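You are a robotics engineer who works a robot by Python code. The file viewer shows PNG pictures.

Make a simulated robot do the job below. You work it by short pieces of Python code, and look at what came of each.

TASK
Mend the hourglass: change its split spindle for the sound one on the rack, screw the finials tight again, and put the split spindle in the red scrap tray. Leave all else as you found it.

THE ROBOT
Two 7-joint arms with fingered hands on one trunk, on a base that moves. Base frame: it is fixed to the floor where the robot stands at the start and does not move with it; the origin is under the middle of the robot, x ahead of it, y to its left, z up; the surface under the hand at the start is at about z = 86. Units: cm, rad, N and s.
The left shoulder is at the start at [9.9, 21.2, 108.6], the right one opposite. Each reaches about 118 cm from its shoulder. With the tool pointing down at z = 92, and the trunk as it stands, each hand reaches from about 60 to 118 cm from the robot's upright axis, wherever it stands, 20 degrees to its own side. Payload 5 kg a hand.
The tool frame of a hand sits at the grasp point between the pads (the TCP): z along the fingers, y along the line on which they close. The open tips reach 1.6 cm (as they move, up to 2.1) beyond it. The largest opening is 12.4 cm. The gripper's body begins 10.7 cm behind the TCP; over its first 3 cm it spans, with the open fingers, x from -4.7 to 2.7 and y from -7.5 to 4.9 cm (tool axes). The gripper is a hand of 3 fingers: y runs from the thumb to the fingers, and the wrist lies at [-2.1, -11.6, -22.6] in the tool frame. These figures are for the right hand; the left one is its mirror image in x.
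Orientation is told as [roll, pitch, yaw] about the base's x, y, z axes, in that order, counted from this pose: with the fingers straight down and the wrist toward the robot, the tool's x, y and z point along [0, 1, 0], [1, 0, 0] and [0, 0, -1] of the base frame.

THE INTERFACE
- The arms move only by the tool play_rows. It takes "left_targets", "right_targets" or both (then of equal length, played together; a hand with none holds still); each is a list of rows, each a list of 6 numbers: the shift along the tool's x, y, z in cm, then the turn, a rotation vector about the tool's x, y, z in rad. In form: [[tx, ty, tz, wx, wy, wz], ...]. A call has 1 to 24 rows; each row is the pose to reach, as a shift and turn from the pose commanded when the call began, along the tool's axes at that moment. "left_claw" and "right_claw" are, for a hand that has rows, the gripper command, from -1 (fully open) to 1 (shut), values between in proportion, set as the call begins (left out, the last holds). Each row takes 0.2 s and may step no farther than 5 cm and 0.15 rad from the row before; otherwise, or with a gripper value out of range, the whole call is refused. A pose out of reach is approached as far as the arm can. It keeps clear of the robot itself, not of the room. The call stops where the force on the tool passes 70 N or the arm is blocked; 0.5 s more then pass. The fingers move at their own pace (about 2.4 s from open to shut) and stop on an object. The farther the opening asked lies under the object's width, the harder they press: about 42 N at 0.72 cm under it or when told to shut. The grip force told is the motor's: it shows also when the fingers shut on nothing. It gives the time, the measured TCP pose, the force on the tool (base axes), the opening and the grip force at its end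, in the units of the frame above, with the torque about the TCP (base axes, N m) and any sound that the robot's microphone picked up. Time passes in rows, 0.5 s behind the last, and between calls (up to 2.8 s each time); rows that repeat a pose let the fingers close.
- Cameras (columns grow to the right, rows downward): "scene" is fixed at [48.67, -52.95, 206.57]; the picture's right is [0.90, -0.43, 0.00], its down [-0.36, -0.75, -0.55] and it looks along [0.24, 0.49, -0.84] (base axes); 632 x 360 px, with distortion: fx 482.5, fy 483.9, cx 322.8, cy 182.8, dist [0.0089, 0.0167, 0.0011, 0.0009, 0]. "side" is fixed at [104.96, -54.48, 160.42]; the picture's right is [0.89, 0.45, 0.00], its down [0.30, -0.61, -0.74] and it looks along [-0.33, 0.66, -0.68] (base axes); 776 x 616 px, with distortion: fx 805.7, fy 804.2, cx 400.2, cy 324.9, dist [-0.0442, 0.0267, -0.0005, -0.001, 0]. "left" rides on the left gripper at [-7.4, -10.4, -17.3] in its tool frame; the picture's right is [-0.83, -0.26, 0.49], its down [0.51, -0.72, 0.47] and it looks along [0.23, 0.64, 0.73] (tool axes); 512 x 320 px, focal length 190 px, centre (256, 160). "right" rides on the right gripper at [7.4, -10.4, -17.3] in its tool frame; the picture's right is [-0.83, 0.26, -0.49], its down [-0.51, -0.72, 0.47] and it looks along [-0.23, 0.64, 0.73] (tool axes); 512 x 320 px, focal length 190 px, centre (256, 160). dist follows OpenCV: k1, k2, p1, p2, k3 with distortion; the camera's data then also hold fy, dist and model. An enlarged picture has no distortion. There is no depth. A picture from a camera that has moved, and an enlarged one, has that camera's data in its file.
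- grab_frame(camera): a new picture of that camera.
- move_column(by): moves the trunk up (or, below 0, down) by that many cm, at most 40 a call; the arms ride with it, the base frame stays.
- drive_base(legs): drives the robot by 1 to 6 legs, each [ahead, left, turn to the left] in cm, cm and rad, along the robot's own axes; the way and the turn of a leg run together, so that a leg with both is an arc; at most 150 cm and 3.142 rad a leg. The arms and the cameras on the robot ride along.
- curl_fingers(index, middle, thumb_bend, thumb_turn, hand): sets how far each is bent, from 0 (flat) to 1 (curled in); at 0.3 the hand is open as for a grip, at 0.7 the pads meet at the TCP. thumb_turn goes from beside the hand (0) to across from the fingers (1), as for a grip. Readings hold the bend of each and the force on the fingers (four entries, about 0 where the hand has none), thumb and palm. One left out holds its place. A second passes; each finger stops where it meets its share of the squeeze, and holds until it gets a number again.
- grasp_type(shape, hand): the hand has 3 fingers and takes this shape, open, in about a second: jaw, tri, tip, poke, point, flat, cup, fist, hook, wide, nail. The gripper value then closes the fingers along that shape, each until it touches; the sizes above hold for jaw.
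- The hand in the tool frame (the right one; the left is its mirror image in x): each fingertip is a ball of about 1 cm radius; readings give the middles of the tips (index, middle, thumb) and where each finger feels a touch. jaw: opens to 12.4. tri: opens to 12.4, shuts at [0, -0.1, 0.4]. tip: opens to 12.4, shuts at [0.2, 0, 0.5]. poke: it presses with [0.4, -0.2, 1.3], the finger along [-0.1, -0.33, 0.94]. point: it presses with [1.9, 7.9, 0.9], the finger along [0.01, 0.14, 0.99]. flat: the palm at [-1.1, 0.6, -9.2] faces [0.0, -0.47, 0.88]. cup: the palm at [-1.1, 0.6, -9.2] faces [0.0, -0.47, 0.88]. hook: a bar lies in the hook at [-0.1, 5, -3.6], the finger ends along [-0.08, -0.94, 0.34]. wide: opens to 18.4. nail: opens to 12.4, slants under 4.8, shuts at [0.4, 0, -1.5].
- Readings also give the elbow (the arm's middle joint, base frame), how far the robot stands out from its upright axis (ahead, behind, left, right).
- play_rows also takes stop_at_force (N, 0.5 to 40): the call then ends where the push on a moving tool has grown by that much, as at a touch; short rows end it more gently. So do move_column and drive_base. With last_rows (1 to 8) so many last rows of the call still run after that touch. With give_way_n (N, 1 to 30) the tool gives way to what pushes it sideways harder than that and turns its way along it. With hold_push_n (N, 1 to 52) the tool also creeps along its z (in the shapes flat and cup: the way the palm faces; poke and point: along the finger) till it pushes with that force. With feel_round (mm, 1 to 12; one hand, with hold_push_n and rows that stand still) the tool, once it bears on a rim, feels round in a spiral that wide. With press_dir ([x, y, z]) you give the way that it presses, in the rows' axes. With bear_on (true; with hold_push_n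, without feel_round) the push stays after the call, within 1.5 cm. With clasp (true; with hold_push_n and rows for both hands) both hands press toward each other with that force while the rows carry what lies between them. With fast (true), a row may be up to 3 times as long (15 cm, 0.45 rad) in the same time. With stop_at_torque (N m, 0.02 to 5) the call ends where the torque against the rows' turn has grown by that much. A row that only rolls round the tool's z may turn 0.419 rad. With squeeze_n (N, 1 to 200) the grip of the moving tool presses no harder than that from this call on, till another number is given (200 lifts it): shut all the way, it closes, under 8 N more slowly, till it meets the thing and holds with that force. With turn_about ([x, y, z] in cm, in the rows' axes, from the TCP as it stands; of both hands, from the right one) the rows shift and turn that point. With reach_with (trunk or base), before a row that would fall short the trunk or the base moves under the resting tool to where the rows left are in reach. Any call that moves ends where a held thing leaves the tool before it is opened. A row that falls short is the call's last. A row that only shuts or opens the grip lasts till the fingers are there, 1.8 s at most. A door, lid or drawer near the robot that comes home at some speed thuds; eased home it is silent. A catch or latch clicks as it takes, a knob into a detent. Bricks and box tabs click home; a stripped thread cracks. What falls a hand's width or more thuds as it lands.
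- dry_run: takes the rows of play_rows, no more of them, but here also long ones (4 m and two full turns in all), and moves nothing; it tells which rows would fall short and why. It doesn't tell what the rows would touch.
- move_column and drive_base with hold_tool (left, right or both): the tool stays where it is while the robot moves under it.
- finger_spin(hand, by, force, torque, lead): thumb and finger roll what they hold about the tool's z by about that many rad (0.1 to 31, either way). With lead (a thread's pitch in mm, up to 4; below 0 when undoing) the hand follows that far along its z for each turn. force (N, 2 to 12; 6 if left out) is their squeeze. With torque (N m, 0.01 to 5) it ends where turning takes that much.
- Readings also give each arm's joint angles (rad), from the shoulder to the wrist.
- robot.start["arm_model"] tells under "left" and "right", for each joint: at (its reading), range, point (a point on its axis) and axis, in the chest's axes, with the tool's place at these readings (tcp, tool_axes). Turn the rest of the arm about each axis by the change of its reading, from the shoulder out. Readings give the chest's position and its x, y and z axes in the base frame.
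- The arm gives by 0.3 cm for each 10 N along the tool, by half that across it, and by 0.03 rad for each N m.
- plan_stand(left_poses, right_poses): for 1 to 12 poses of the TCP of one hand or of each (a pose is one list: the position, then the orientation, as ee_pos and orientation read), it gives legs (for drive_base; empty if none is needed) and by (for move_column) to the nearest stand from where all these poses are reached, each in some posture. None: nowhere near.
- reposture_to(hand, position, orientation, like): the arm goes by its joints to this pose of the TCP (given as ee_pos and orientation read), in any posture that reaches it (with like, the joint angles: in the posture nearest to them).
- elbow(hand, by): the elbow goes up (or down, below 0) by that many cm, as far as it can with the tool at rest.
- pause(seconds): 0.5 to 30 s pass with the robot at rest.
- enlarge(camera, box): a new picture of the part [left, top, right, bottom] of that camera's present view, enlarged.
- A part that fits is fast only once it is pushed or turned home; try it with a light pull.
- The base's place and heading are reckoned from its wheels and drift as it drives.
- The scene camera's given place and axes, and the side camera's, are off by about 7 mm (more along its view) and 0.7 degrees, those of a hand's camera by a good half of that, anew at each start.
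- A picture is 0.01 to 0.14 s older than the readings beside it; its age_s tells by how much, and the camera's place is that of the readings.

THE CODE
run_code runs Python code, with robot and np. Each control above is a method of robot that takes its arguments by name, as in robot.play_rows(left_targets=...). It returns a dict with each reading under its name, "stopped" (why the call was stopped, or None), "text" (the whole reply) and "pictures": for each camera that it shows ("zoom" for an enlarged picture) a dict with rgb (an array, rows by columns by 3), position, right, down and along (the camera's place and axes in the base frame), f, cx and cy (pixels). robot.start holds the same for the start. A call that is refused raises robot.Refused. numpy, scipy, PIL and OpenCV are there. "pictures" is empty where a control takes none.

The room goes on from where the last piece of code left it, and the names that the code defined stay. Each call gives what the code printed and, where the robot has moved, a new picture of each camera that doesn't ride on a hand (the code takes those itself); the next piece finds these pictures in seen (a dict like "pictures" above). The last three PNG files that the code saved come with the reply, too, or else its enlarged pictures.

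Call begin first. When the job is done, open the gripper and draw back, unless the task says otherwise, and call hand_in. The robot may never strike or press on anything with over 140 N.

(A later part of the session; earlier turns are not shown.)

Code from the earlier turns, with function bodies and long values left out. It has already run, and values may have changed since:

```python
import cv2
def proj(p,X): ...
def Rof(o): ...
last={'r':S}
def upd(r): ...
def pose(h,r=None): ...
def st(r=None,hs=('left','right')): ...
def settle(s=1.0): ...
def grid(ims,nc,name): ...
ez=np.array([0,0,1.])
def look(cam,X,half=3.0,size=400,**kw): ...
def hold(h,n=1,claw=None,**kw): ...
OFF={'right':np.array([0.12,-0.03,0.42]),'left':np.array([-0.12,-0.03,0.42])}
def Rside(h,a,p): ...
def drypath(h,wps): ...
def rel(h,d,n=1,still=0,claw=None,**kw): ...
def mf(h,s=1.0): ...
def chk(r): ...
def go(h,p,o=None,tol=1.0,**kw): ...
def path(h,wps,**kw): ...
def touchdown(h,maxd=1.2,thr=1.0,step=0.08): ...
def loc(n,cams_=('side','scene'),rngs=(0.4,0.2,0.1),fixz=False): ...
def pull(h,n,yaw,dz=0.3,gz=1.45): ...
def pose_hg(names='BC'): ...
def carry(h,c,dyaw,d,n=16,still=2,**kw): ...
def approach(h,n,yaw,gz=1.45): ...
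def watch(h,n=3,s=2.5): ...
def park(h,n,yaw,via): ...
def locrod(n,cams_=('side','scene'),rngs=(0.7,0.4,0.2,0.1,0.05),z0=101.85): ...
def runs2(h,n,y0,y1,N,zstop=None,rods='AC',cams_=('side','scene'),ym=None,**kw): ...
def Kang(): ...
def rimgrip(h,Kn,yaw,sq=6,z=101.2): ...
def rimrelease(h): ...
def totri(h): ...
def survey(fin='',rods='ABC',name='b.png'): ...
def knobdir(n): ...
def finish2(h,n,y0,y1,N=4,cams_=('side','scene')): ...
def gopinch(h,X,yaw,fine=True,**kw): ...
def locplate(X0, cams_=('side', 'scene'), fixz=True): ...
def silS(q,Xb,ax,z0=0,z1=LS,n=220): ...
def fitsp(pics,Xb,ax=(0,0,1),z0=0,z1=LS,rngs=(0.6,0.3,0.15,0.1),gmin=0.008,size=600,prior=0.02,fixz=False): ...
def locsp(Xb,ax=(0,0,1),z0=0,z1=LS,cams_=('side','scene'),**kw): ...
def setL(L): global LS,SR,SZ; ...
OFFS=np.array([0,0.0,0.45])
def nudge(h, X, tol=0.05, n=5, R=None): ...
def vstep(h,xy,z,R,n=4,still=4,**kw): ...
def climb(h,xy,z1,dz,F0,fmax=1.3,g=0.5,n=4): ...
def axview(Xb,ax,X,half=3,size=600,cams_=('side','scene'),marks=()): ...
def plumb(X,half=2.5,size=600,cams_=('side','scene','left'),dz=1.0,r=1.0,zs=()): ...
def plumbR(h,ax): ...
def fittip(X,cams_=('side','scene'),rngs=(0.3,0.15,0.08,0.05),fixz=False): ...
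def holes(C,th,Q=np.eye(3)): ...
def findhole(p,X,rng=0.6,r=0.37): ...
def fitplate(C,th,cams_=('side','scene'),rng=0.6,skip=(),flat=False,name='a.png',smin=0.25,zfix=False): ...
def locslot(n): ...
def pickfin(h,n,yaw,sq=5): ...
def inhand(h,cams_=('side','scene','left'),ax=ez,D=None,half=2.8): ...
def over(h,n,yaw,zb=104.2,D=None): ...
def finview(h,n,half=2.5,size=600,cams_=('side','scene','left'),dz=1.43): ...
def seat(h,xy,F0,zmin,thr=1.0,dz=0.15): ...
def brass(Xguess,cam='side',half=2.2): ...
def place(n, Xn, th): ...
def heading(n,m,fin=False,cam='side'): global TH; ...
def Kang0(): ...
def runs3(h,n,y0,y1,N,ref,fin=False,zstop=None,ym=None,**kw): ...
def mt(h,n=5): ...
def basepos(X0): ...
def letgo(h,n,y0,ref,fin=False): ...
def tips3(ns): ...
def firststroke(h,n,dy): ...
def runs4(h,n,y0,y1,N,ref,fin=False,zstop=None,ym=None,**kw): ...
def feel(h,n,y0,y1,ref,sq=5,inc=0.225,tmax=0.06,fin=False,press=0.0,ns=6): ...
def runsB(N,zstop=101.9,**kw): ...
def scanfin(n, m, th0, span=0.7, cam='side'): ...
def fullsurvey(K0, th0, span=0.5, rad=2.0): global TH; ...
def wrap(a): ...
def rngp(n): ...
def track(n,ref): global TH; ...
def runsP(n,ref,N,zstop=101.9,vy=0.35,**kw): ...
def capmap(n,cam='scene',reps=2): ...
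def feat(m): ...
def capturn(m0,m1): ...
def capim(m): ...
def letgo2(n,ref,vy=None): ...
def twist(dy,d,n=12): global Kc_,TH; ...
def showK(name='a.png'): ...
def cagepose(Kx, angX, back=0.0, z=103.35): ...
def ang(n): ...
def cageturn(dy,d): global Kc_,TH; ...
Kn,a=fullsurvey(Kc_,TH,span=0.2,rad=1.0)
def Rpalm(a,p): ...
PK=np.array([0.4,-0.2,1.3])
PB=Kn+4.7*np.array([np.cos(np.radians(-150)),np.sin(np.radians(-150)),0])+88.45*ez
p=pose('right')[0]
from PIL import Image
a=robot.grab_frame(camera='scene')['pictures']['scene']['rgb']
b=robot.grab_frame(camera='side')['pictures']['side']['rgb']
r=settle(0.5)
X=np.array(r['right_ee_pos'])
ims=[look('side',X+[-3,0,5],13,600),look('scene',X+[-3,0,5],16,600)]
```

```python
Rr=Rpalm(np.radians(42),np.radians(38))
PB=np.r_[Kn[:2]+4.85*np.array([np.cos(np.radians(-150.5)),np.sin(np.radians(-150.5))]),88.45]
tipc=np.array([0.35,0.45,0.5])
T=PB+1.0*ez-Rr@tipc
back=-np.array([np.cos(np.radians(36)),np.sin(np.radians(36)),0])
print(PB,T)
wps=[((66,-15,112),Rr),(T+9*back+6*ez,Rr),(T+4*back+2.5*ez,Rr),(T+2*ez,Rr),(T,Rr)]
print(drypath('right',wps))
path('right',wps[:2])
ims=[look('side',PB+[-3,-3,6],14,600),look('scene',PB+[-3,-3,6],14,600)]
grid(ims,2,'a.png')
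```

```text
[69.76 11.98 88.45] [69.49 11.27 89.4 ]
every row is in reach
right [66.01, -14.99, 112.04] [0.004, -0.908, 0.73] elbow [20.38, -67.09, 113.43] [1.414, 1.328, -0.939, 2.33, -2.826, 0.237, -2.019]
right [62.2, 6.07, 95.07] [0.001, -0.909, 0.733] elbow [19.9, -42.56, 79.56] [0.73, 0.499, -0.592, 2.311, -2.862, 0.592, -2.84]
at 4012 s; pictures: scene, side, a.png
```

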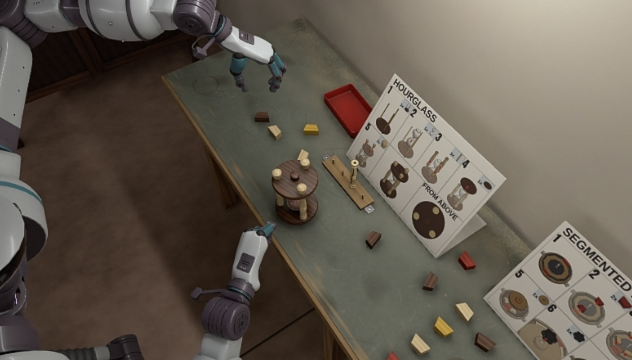

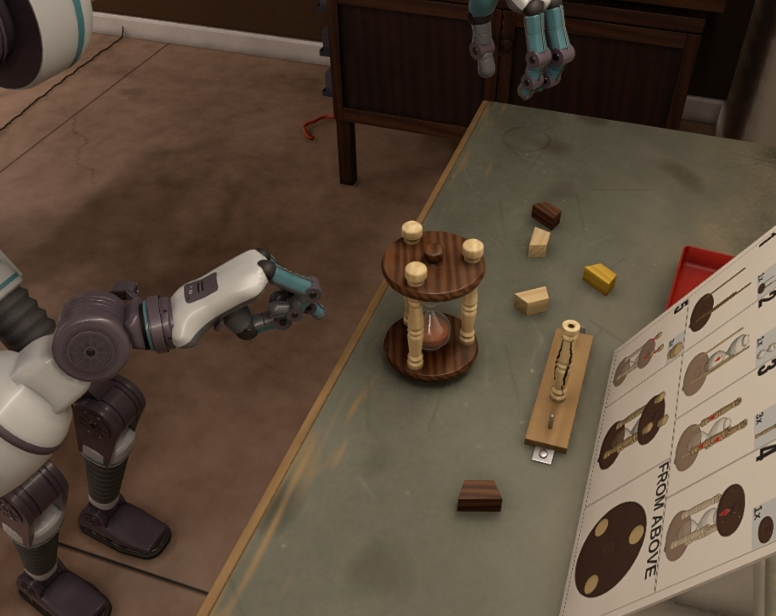

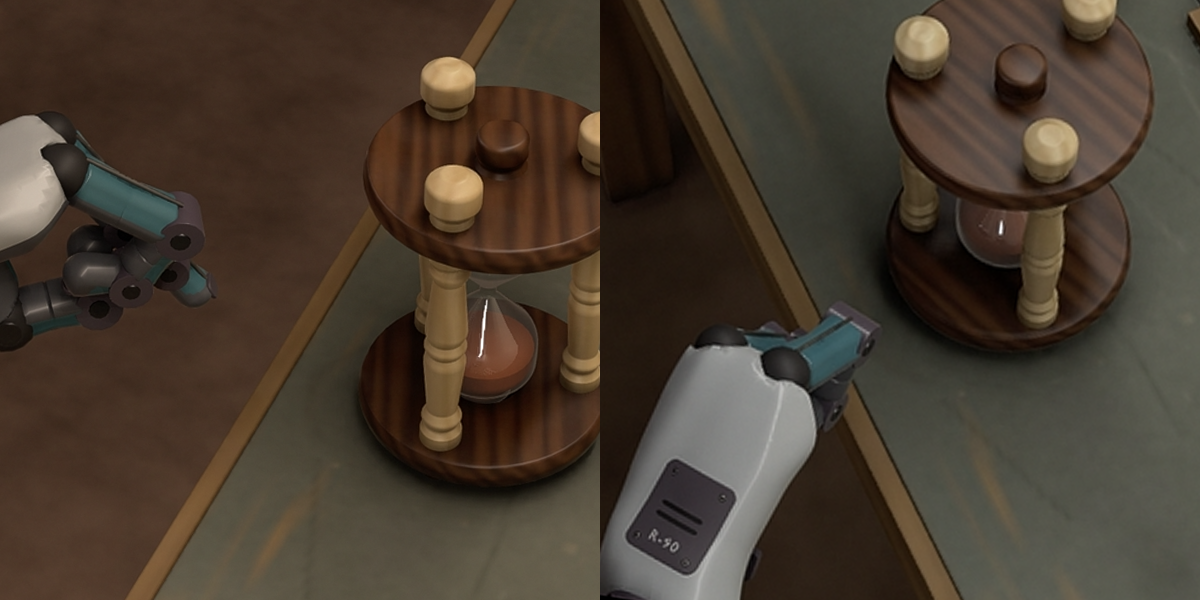

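```python
r=go('right',T+4*back+2.5*ez,Rr,step=1.5,stop_at_force=4); st(r,['right'])
r=go('right',T+0.5*back+1.5*ez,Rr,step=0.7,stop_at_force=3); settle(0.5); st(None,['right'])
p,R=pose('right'); tip=p+R@np.array(last['r']['right_fingertips'][0]); print(tip, np.linalg.norm((tip-Kn)[:2]))
ims=[look('side',PB+[0,0,5],9,600),look('scene',PB+[0,0,5],9,600)]
q=robot.grab_frame(camera='right')['pictures']['right']['rgb']; ims.append(cv2.resize(np.asarray(q)[:,96:416],(600,600)))
grid(ims,3,'a.png')
```

```text
right p [66.36, 8.84, 92.09] o [0.004, -0.907, 0.729] F [-0.7, -0.1, 0.0] T [-0.01, 0.02, 0.01] w 0.0 gf 0.1 ff [0.1, 0.0, 0.0, 0.0, 0.0, 0.0]
right p [69.06, 10.92, 90.91] o [-0.011, -0.91, 0.742] F [-0.7, 0.1, 0.1] T [-0.02, 0.02, 0.0] w 0.0 gf 0.0 ff [0.1, 0.1, 0.1, 0.0, 0.0, 0.0]
[69.03 11.5  90.8 ] 5.7149391449645774
at 4017 s; pictures: scene, side, a.png
```

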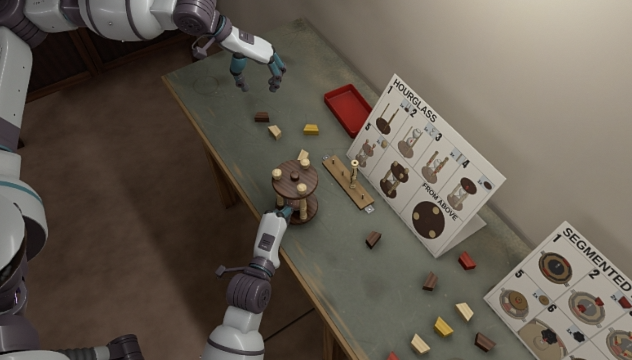

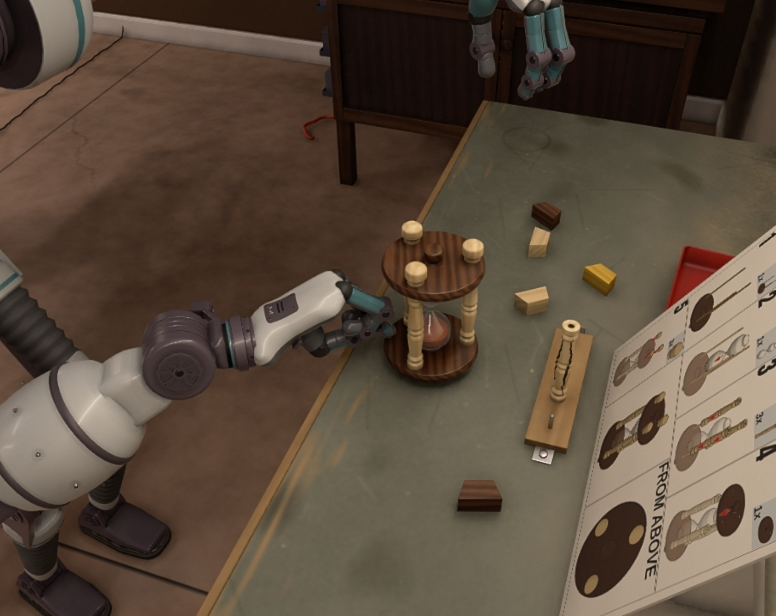

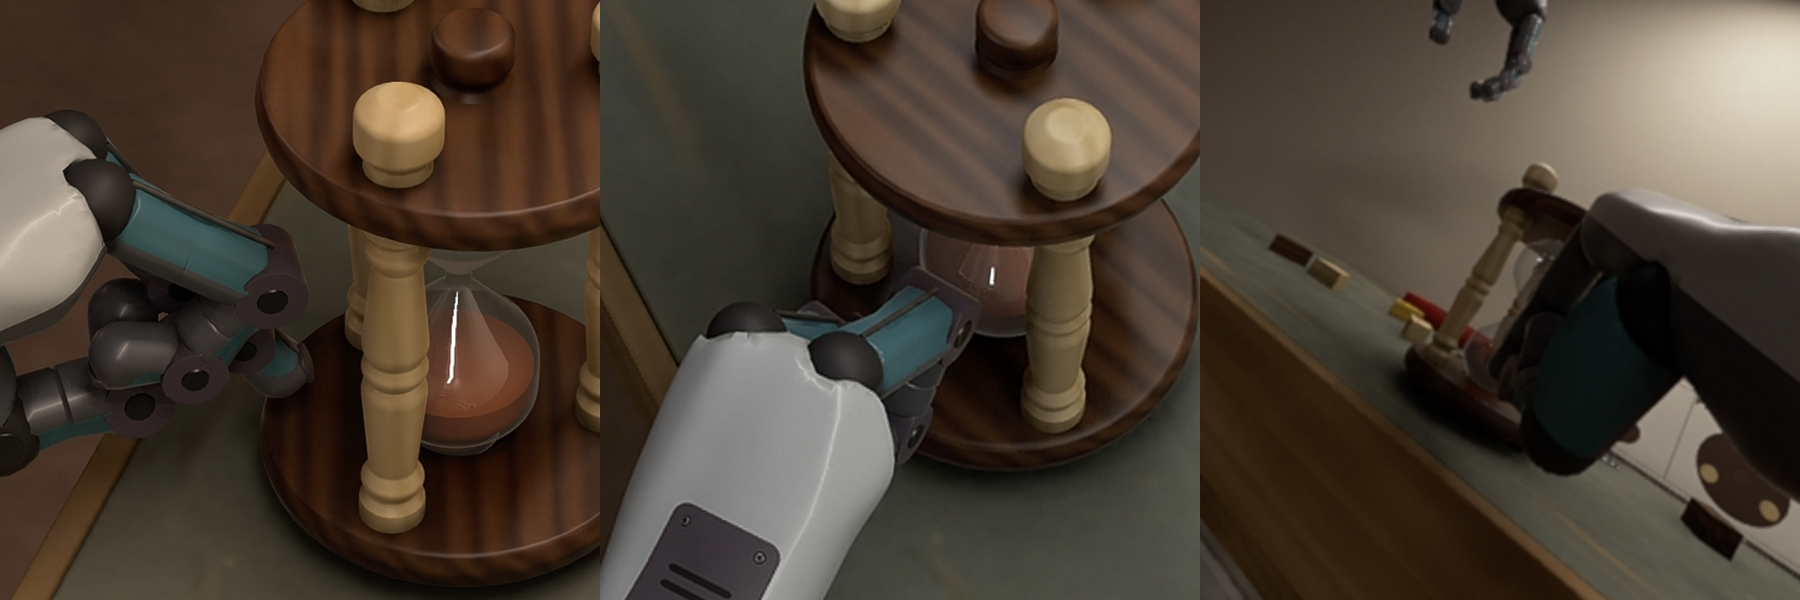

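```python
def rayof(q,u,v):
    d=np.array(q['along'])+(u-q['cx'])/q['f']*np.array(q['right'])+(v-q['cy'])/q['f']*np.array(q['down']); return np.array(q['position']),d/np.linalg.norm(d)
def tri2(obs):
    A=np.zeros((3,3)); b=np.zeros(3)
    for q,u,v in obs:
        o,d=rayof(q,u,v); M=np.eye(3)-np.outer(d,d); A+=M; b+=M@o
    X=np.linalg.solve(A,b); return X,[proj(q,X)-[u,v] for q,u,v in obs]
print(ims[0].keys())
X,e=tri2([(ims[0],272,301),(ims[1],361,335)]); print(X,e); p,R=pose('right'); print(R.T@(X-p))
X,e=tri2([(ims[0],196,380),(ims[1],314,437)]); print(X,e); print(R.T@(X-p))
print(proj(ims[0],tip))
```

```text
dict_keys(['position', 'right', 'down', 'along', 'f', 'cx', 'cy', 'raw', 'rgb', 'im'])
[70.55  8.68 96.33] [array([-0.48,  0.44]), array([ 0.12, -0.63])]
[-2.7   4.03 -3.63]
[68.7   7.38 93.5 ] [array([-0.72,  0.67]), array([ 0.17, -0.96])]
[-2.41  0.41 -3.66]
[271.75 367.03]
at 4017 s; pictures: none, as the robot has not moved
```

```python
r=rel('right',[0.65,1.05,-0.5],4,3,stop_at_force=2.5); settle(0.5)
def rtip():
    p,R=pose('right'); t=p+R@np.array(last['r']['right_fingertips'][0]); return t,round(float(np.linalg.norm((t-Kn)[:2])),2)
print(rtip()); st(None,['right'])
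ok=touchdown('right',maxd=1.6,thr=2.0,step=0.15); print(ok,rtip()); st(None,['right'])
ims=[look('side',PB+[0,0,5],9,600),look('scene',PB+[0,0,5],9,600)]
grid(ims,2,'a.png')
```

```text
(array([69.62, 12.59, 90.27]), 4.7)
right p [69.65, 12.01, 90.38] o [-0.011, -0.91, 0.742] F [-0.2, 0.1, -0.7] T [0.05, 0.05, -0.01] w 0.0 gf 0.0 ff [0.1, 0.0, 0.0, 0.0, 0.0, 0.0]
touchdown after 1.2 [ 0.11 -0.16  3.02] [69.63 12.06 89.3 ]
True (array([69.53, 12.66, 89.18]), 4.76)
right p [69.63, 12.06, 89.3] o [-0.012, -0.91, 0.741] F [0.7, -0.2, 2.6] T [0.06, 0.01, -0.04] w 0.0 gf 0.0 ff [3.3, 0.0, 0.0, 0.0, 0.0, 0.0]
at 4030 s; pictures: scene, side, a.png
```

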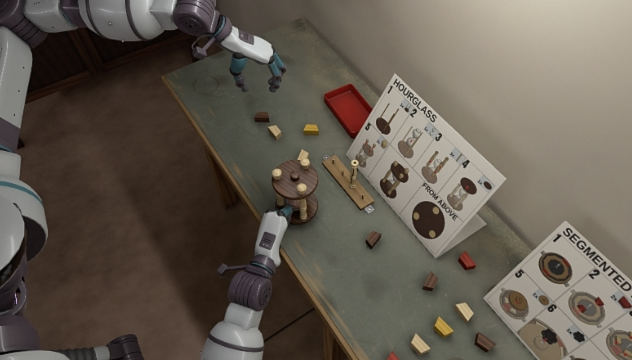

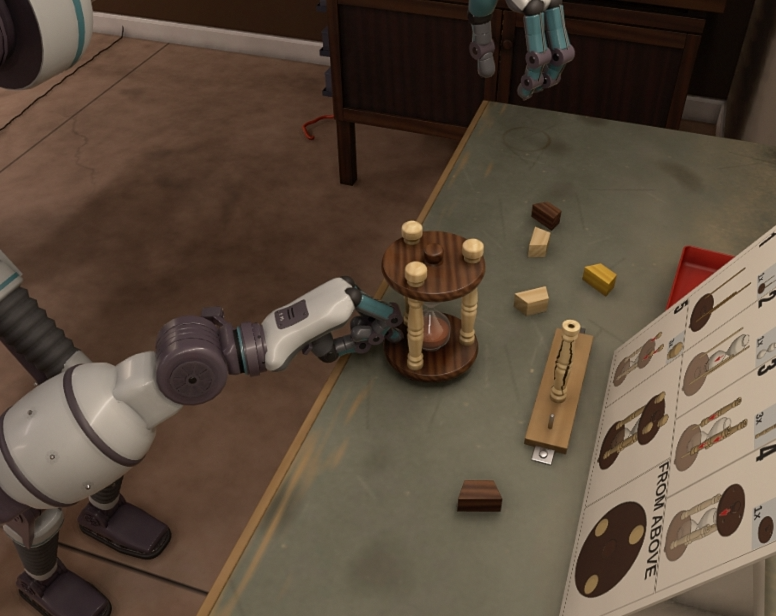

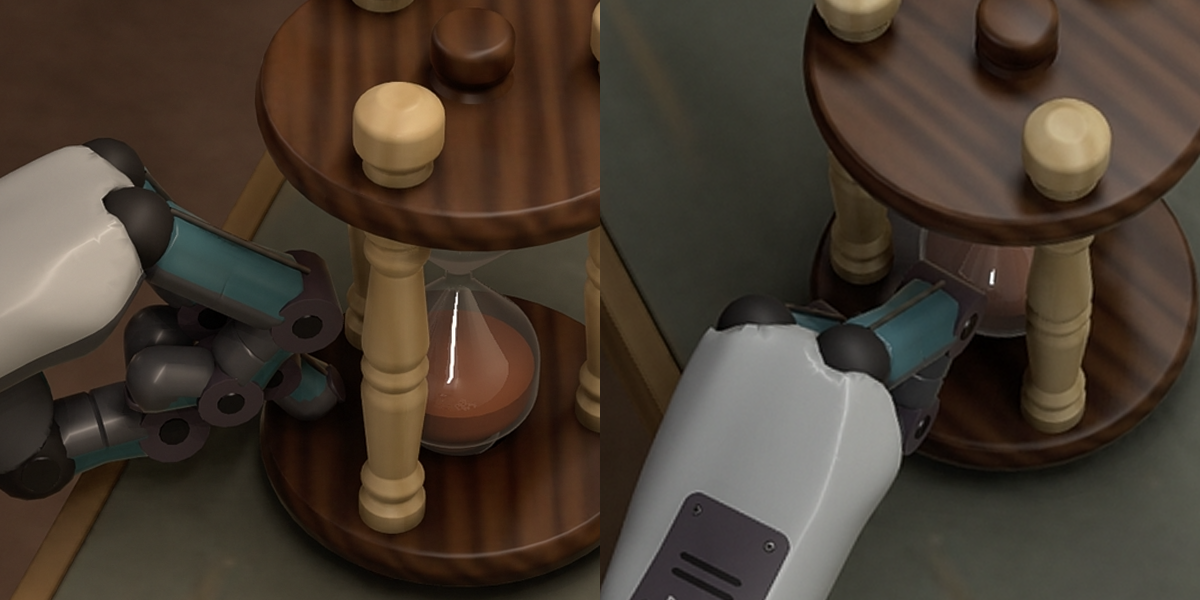

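```python
def bear(n):
    R=pose('right')[1]; d=R.T@np.array([0,0,-1.0])
    r=upd(robot.play_rows(right_targets=[[0]*6]*8,hold_push_n=n,press_dir=list(map(float,d)),bear_on=True))
    print(r['stopped'],r['text'].split('\n')[0]); settle(1.0); st(None,['right']); print(rtip(),last['r']['right_bend'],last['r']['right_mean force'])
bear(9)
ims=[look('side',PB+[0,0,5],9,600),look('scene',PB+[0,0,5],9,600)]
grid(ims,2,'a.png')
print(survey('ABC',''))
```

```text
None clock: 4032.2
right p [69.47, 11.93, 88.86] o [-0.008, -0.911, 0.74] F [-2.9, -2.7, 4.7] T [0.19, 0.03, 0.13] w 0.0 gf 0.2 ff [8.4, 0.0, 0.1, 0.0, 0.1, 0.0]
(array([69.2 , 12.43, 88.48]), 5.16) [0.72, 0.93, 1.0, 1.0] [-1.43, -0.99, 8.07]
A [ 74.06   9.14 102.25] 0.023
B [ 70.57  16.37 101.7 ] 0.036
C [ 77.26  16.25 104.33] 0.032
[np.float64(8.02), np.float64(6.69), np.float64(7.79)]
K [73.96 13.92  0.  ] moved [-0.06 -0.54] turned 5.8
(array([73.96, 13.92,  0.  ]), np.float64(0.10179438272840176))
at 4033 s; pictures: scene, side, a.png, b.png
```

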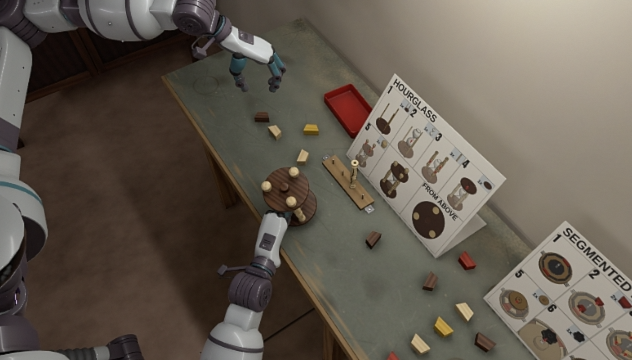

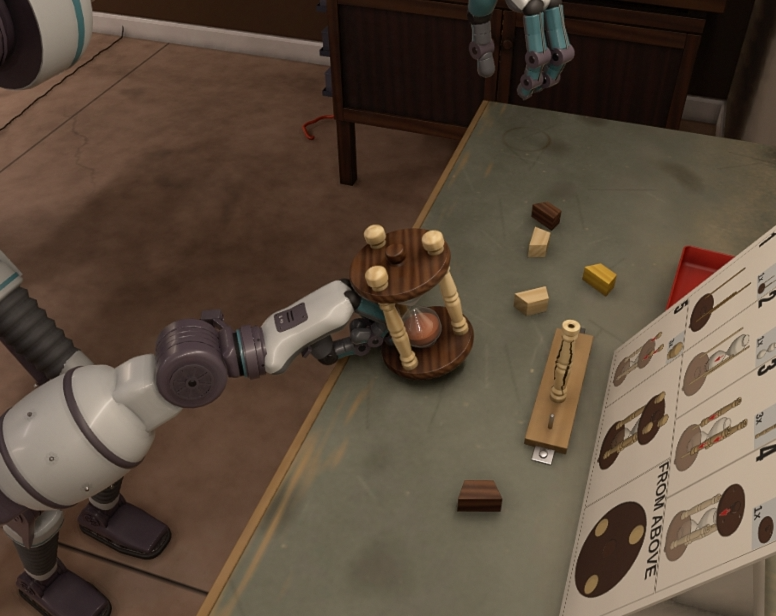

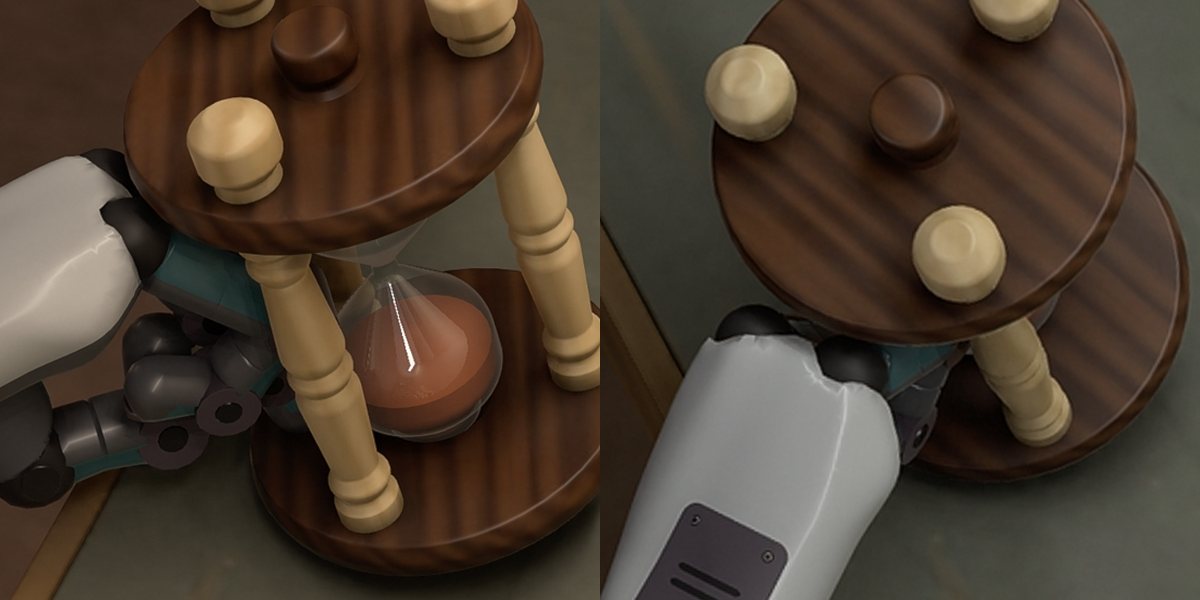

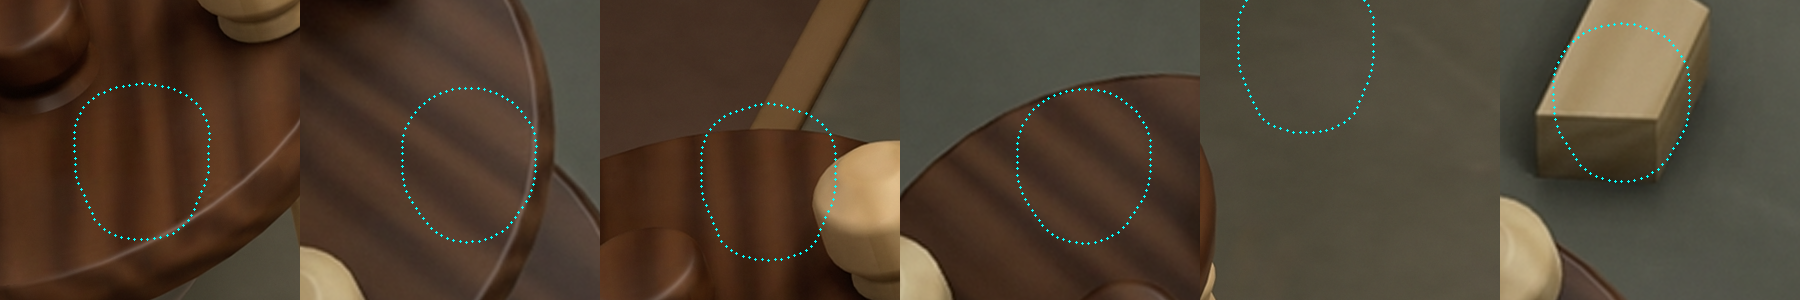

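```python
IM=[look('side',np.r_[Kn[:2],95],12,450)]
for i in range(3):
    r=rel('right',[0.03,0.02,0.15],3,3); print(rtip(),r['right_mean force'],r['right_finger forces'])
    IM.append(look('side',np.r_[Kn[:2],95],12,450))
grid(IM,4,'a.png')
```

```text
(array([69.49, 12.48, 88.67]), 4.87) [-1.62, -1.33, 5.48] [7.1, 0.0, 0.0, 0.0, 0.0, 0.0]
(array([69.17, 12.27, 88.68]), 5.25) [0.68, 0.08, 6.11] [6.5, 0.1, 0.0, 0.0, 0.1, 0.0]
(array([69.18, 12.33, 88.76]), 5.21) [-0.46, -0.48, 4.51] [6.2, 0.0, 0.1, 0.0, 0.1, 0.0]
at 4038 s; pictures: scene, side, a.png
```

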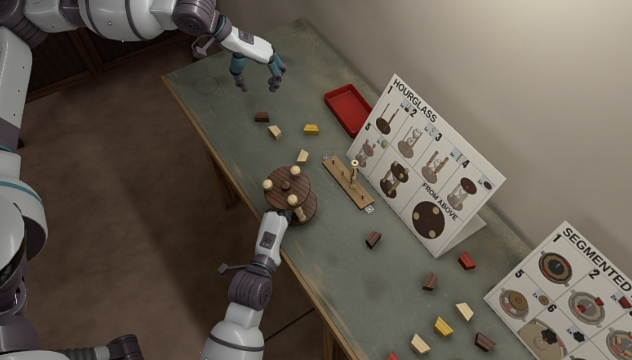

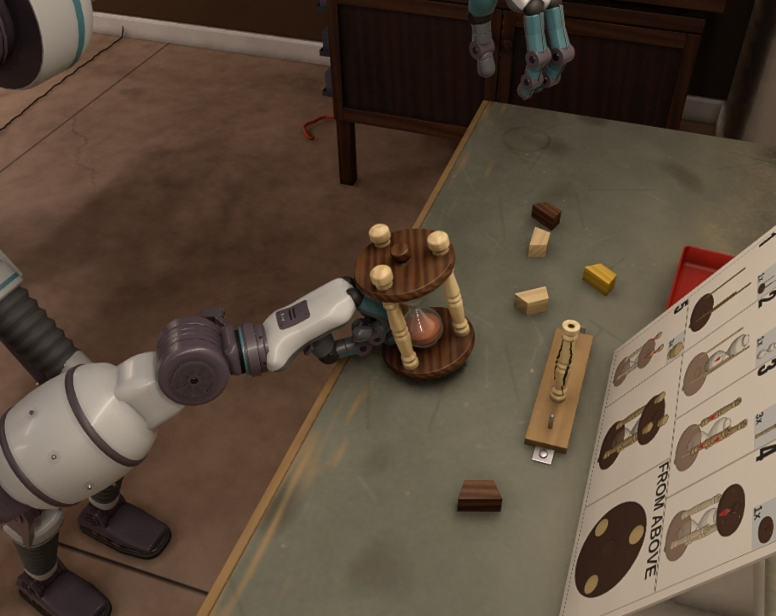

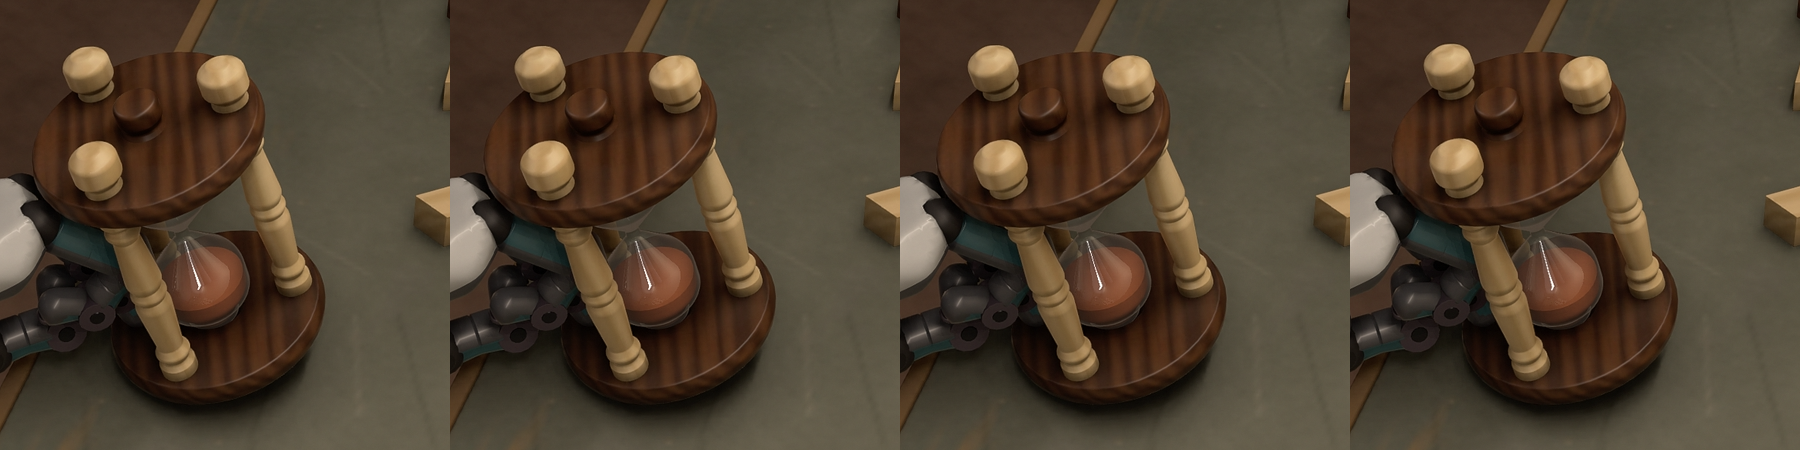

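```python
IM=[]
for i in range(10):
    r=rel('right',[0.03,0.02,0.12],4,3); print(rtip(),r['right_mean force'],r['right_finger forces'])
    IM.append(look('side',np.r_[Kn[:2],95],12,360))
    if r['right_finger forces'][0]<0.3: break
grid(IM,5,'a.png')
```

```text
(array([69.16, 12.31, 88.74]), 5.24) [-0.61, 0.28, 4.57] [4.8, 0.0, 0.0, 0.1, 0.0, 0.0]
(array([69.18, 12.32, 88.71]), 5.22) [0.11, 0.38, 2.99] [2.7, 0.0, 0.1, 0.0, 0.0, 0.0]
(array([69.29, 12.33, 88.99]), 5.11) [0.59, 0.25, 5.14] [4.9, 0.0, 0.0, 0.0, 0.0, 0.1]
(array([69.51, 12.4 , 89.22]), 4.88) [0.33, 0.6, 3.44] [3.3, 0.0, 0.1, 0.0, 0.0, 0.0]
(array([69.15, 12.2 , 89.18]), 5.29) [1.35, 0.91, 4.1] [4.2, 0.1, 0.0, 0.0, 0.0, 0.0]
(array([68.99, 12.19, 89.18]), 5.44) [0.86, 0.78, 3.97] [3.9, 0.0, 0.0, 0.0, 0.0, 0.1]
(array([69.28, 12.32, 89.28]), 5.13) [-0.02, -0.41, 1.23] [0.8, 0.1, 0.1, 0.0, 0.0, 0.0]
(array([70.08, 12.8 , 89.83]), 4.2) [-0.02, 0.13, 0.0] [0.0, 0.0, 0.0, 0.0, 0.2, 0.0]
at 4052 s; pictures: scene, side, a.png
```

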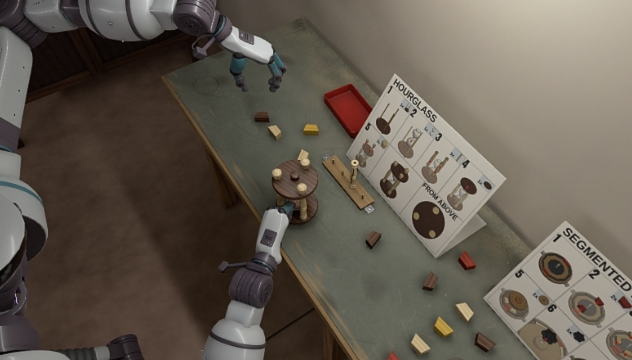

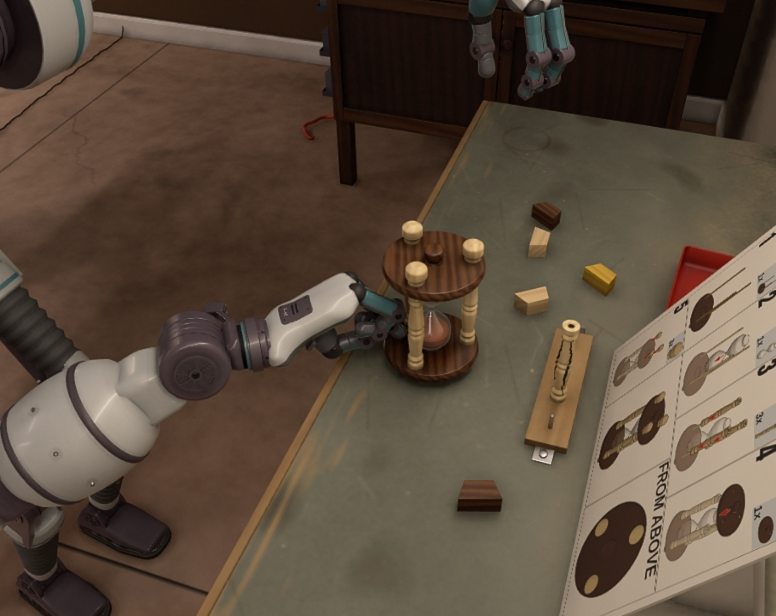

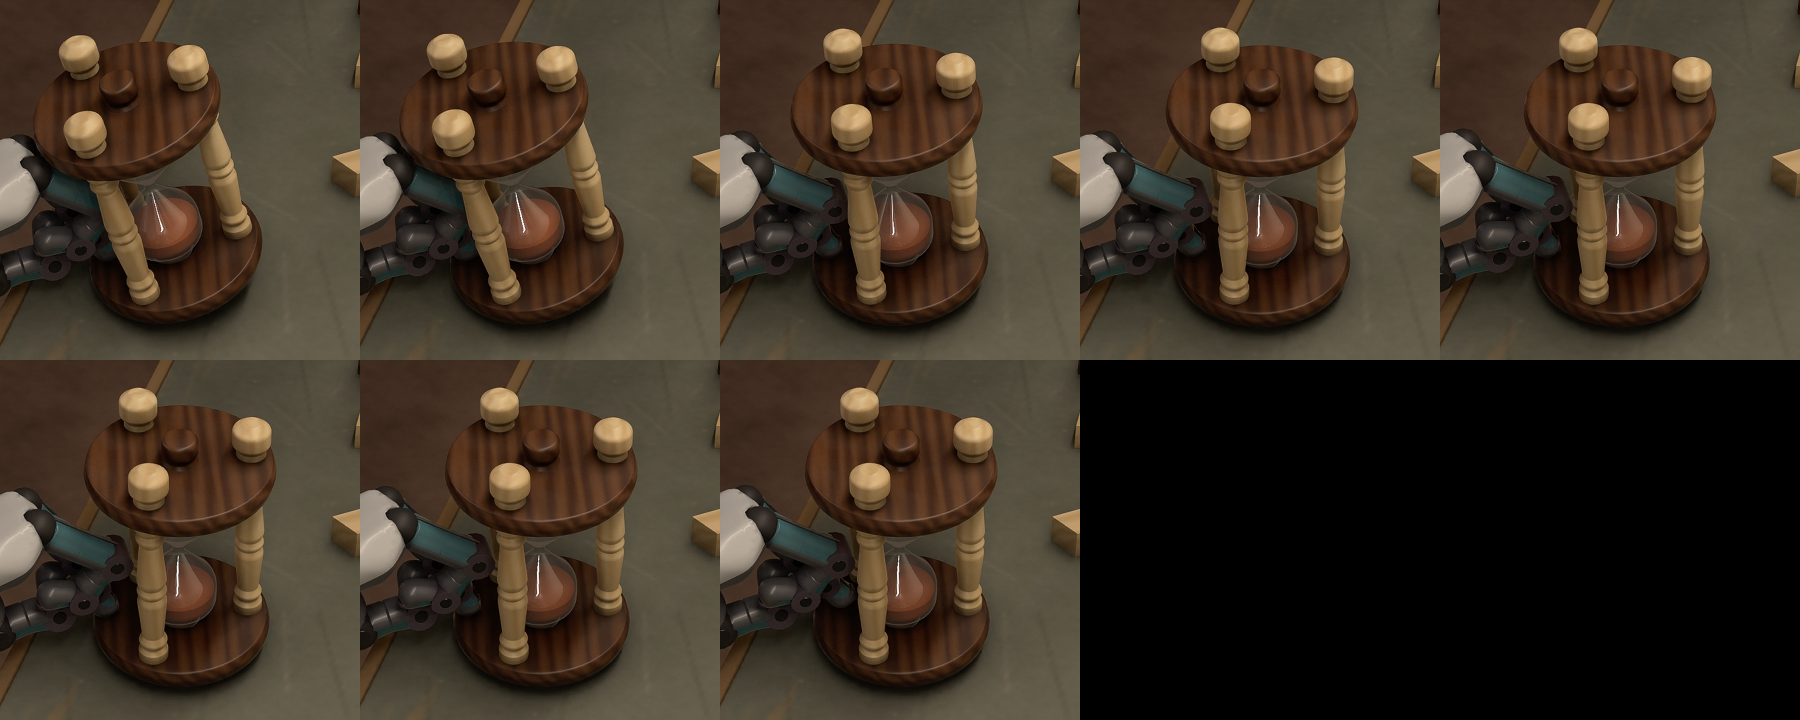

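```python
FP={'A':np.array([73.93,9.77,101.83]),'B':np.array([70.02,16.72,101.83]),'C':np.array([77.98,16.62,101.86])}
settle(1.0); print(rtip(),last['r']['right_finger forces'],last['r']['right_mean force'])
Kn,a=survey('ABC','')
ims=[look('side',PB+[2,1,4],6.5,600),look('scene',PB+[2,1,4],6.5,600)]
grid(ims,2,'a.png')
```

```text
(array([70.08, 12.8 , 89.83]), 4.2) [0.0, 0.0, 0.0, 0.0, 0.1, 0.0] [-0.02, 0.23, -0.09]
A [ 73.98   9.81 101.84] 0.012
B [ 70.05  16.74 101.84] 0.011
C [ 78.01  16.66 101.86] 0.012
[np.float64(7.97), np.float64(7.96), np.float64(7.95)]
K [74.01 14.4   0.  ] moved [-0.02 -0.06] turned 5.1
at 4053 s; pictures: scene, side, b.png, a.png
```

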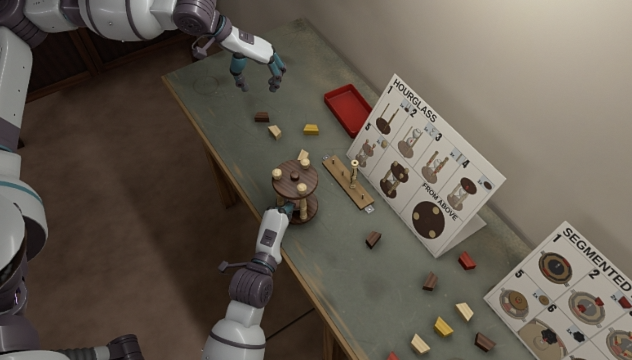

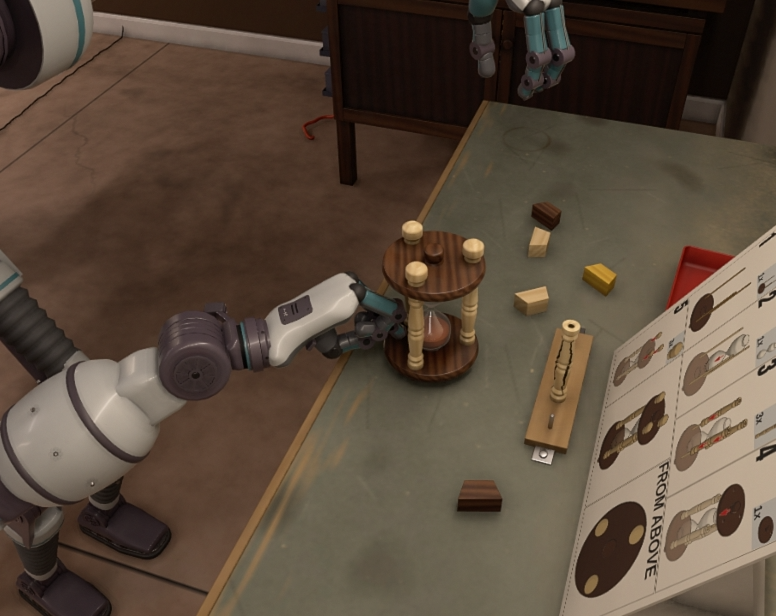

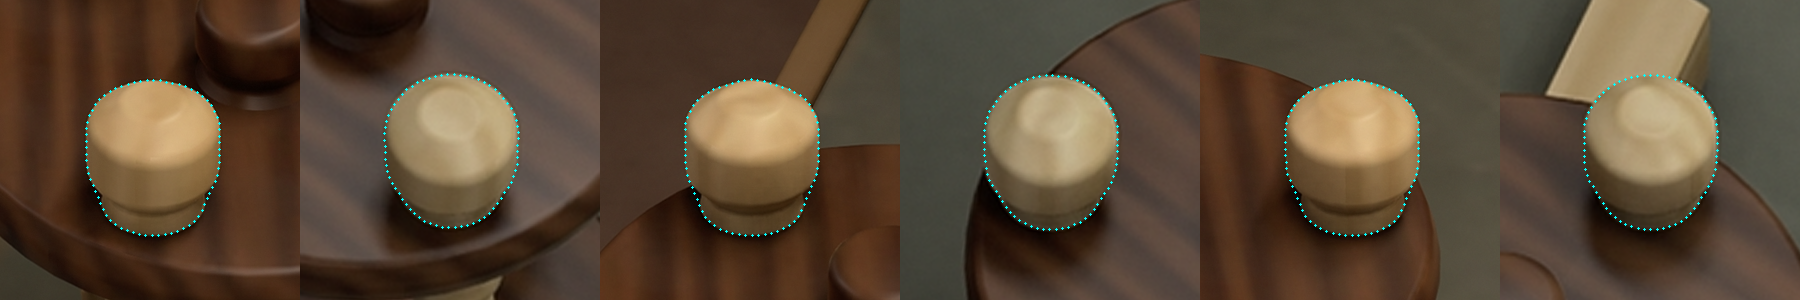

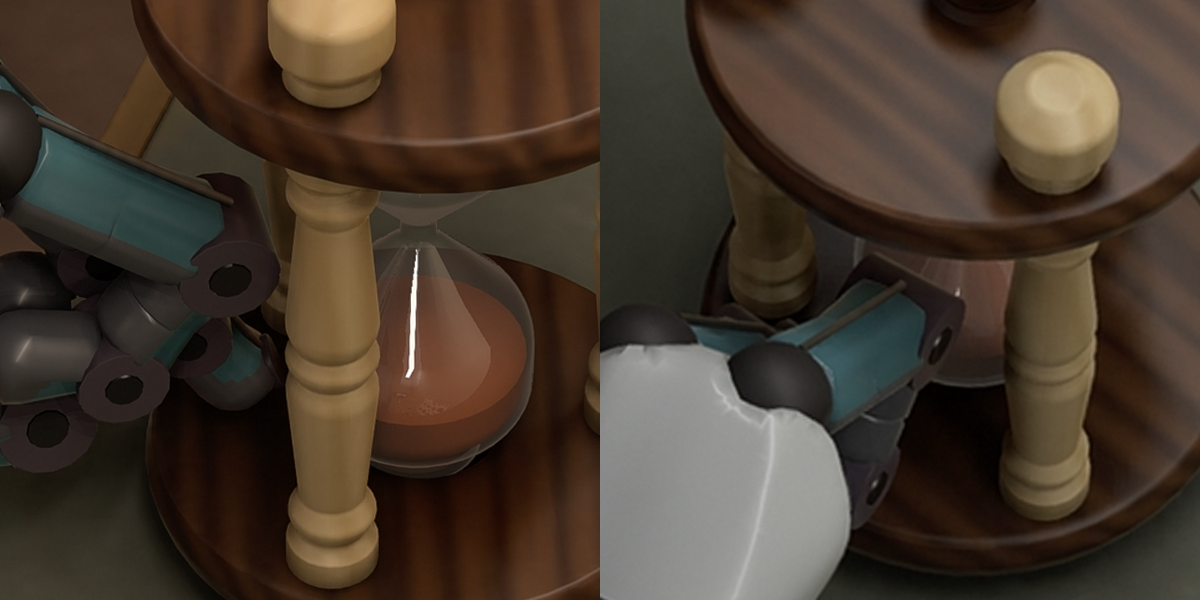

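```python
t,_=rtip(); rel('right',np.array([69.65,13.2,90.0])-t,4,3); settle(0.5); print(rtip(),last['r']['right_finger forces'])
h='left'; OFF['left']=np.array(OFFS,float).copy(); BIAS=np.array([-0.06,0.06,0.0])
M0={n:capmap(n) for n in 'ABC'}
y0,y1=rngp('C'); print(y0,y1)
hold(h,3,0.45)
X=FP['C']+1.45*ez+BIAS
print(drypath(h,[(X+8*ez,[0,0,y0]),(X-Rof([0,0,y0])@OFF[h],[0,0,y0]),(X-Rof([0,0,y1])@OFF[h],[0,0,y1])]))
chk(gopinch(h,X+5*ez,y0)); print(rtip(),last['r']['right_finger forces'])
F0=mf(h,1.0); print(climb(h,X[:2],X[2],1.0,F0)); print(nudge(h,X)); print(rtip(),last['r']['right_finger forces'])
grid([look('side',X,6,600),look('scene',X,6,600)],2,'a.png')
```

```text
(array([69.49, 13.34, 90.02]), 4.64) [0.0, 0.0, 0.1, 0.0, 0.1, 0.0]
-0.13194031952072072 -1.1791378707173186
every row is in reach
(array([69.49, 13.33, 90.02]), 4.65) [0.1, 0.0, 0.1, 0.0, 0.1, 0.0]
[ 77.91  16.65 107.33] [ 0.03 -0.15 -0.34] [0.0, 0.0, 0.1, 0.0, 0.0, 0.0] 3.39
[ 77.85  16.75 106.45] [ 0.24 -0.2  -0.1 ] [0.0, 0.0, 0.0, 0.1, 0.0, 0.0] 3.39
[ 77.98  16.8  105.33] [ 0.05 -0.24 -0.03] [0.0, 0.0, 0.1, 0.0, 0.1, 0.0] 3.39
[ 78.02  16.75 104.38] [ 0.23 -0.29 -0.07] [0.0, 0.1, 0.0, 0.1, 0.0, 0.1] 3.39
[ 77.99  16.69 103.23] [-0.05 -0.3  -0.06] [0.0, 0.1, 0.0, 0.0, 0.1, 0.0] 3.39
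True
[ 0.01 -0.17 -0.05]
(array([69.49, 13.33, 90.02]), 4.65) [0.1, 0.1, 0.0, 0.1, 0.0, 0.1]
at 4077 s; pictures: scene, side, a.png
```

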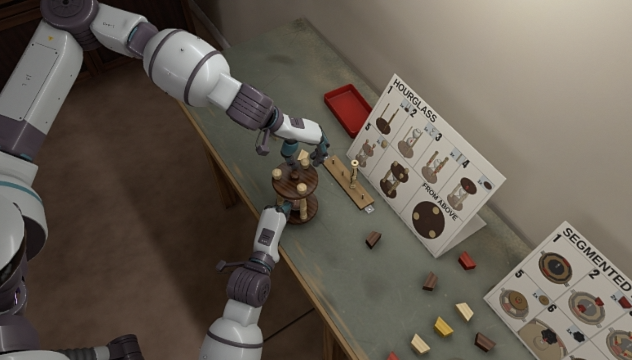

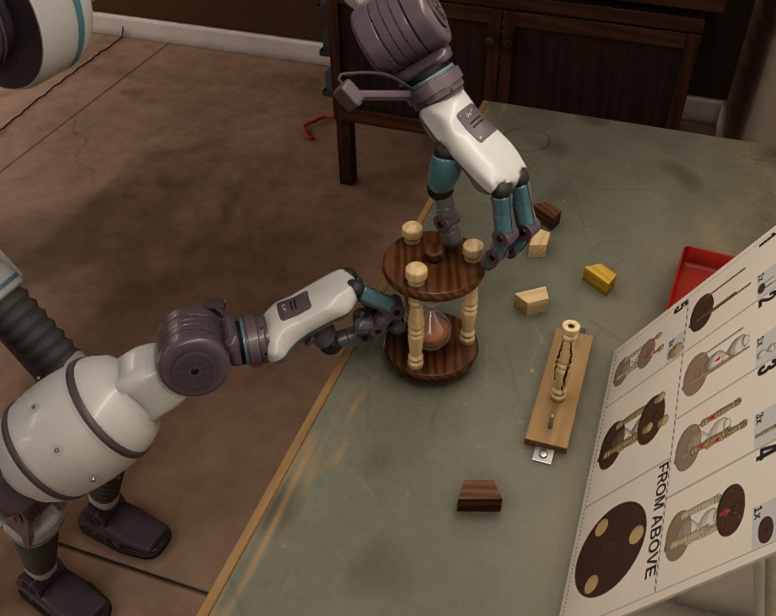

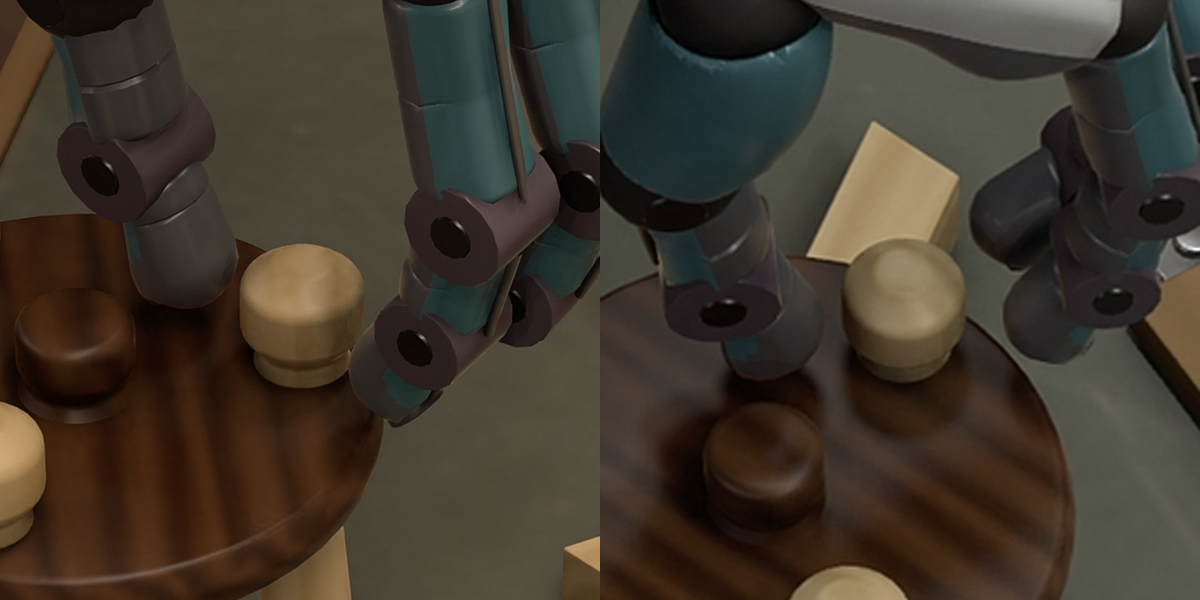

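```python
def rpress(target=2.6,maxn=20):
    for i in range(maxn):
        f=np.mean([settle(0.5)['right_finger forces'][0] for _ in range(2)])
        if f>=target*0.85: break
        rel('right',[0,0,-0.14 if f<0.3 else -0.06],2,3)
    print('rpress',i,round(f,1),rtip(),last['r']['right_mean force'])
rpress()
for n in 'AB': print(n,loc(n)[0]-FP[n])
grid([look('side',np.r_[Kn[:2],96],13,600),look('scene',np.r_[Kn[:2],96],13,600)],2,'a.png')
```

```text
rpress 7 2.9 (array([69.53, 13.08, 89.23]), 4.68) [-0.36, -0.32, 2.58]
A [-0.01  0.01 -0.01]
B [-0.01  0.   -0.  ]
at 4093 s; pictures: scene, side, a.png
```

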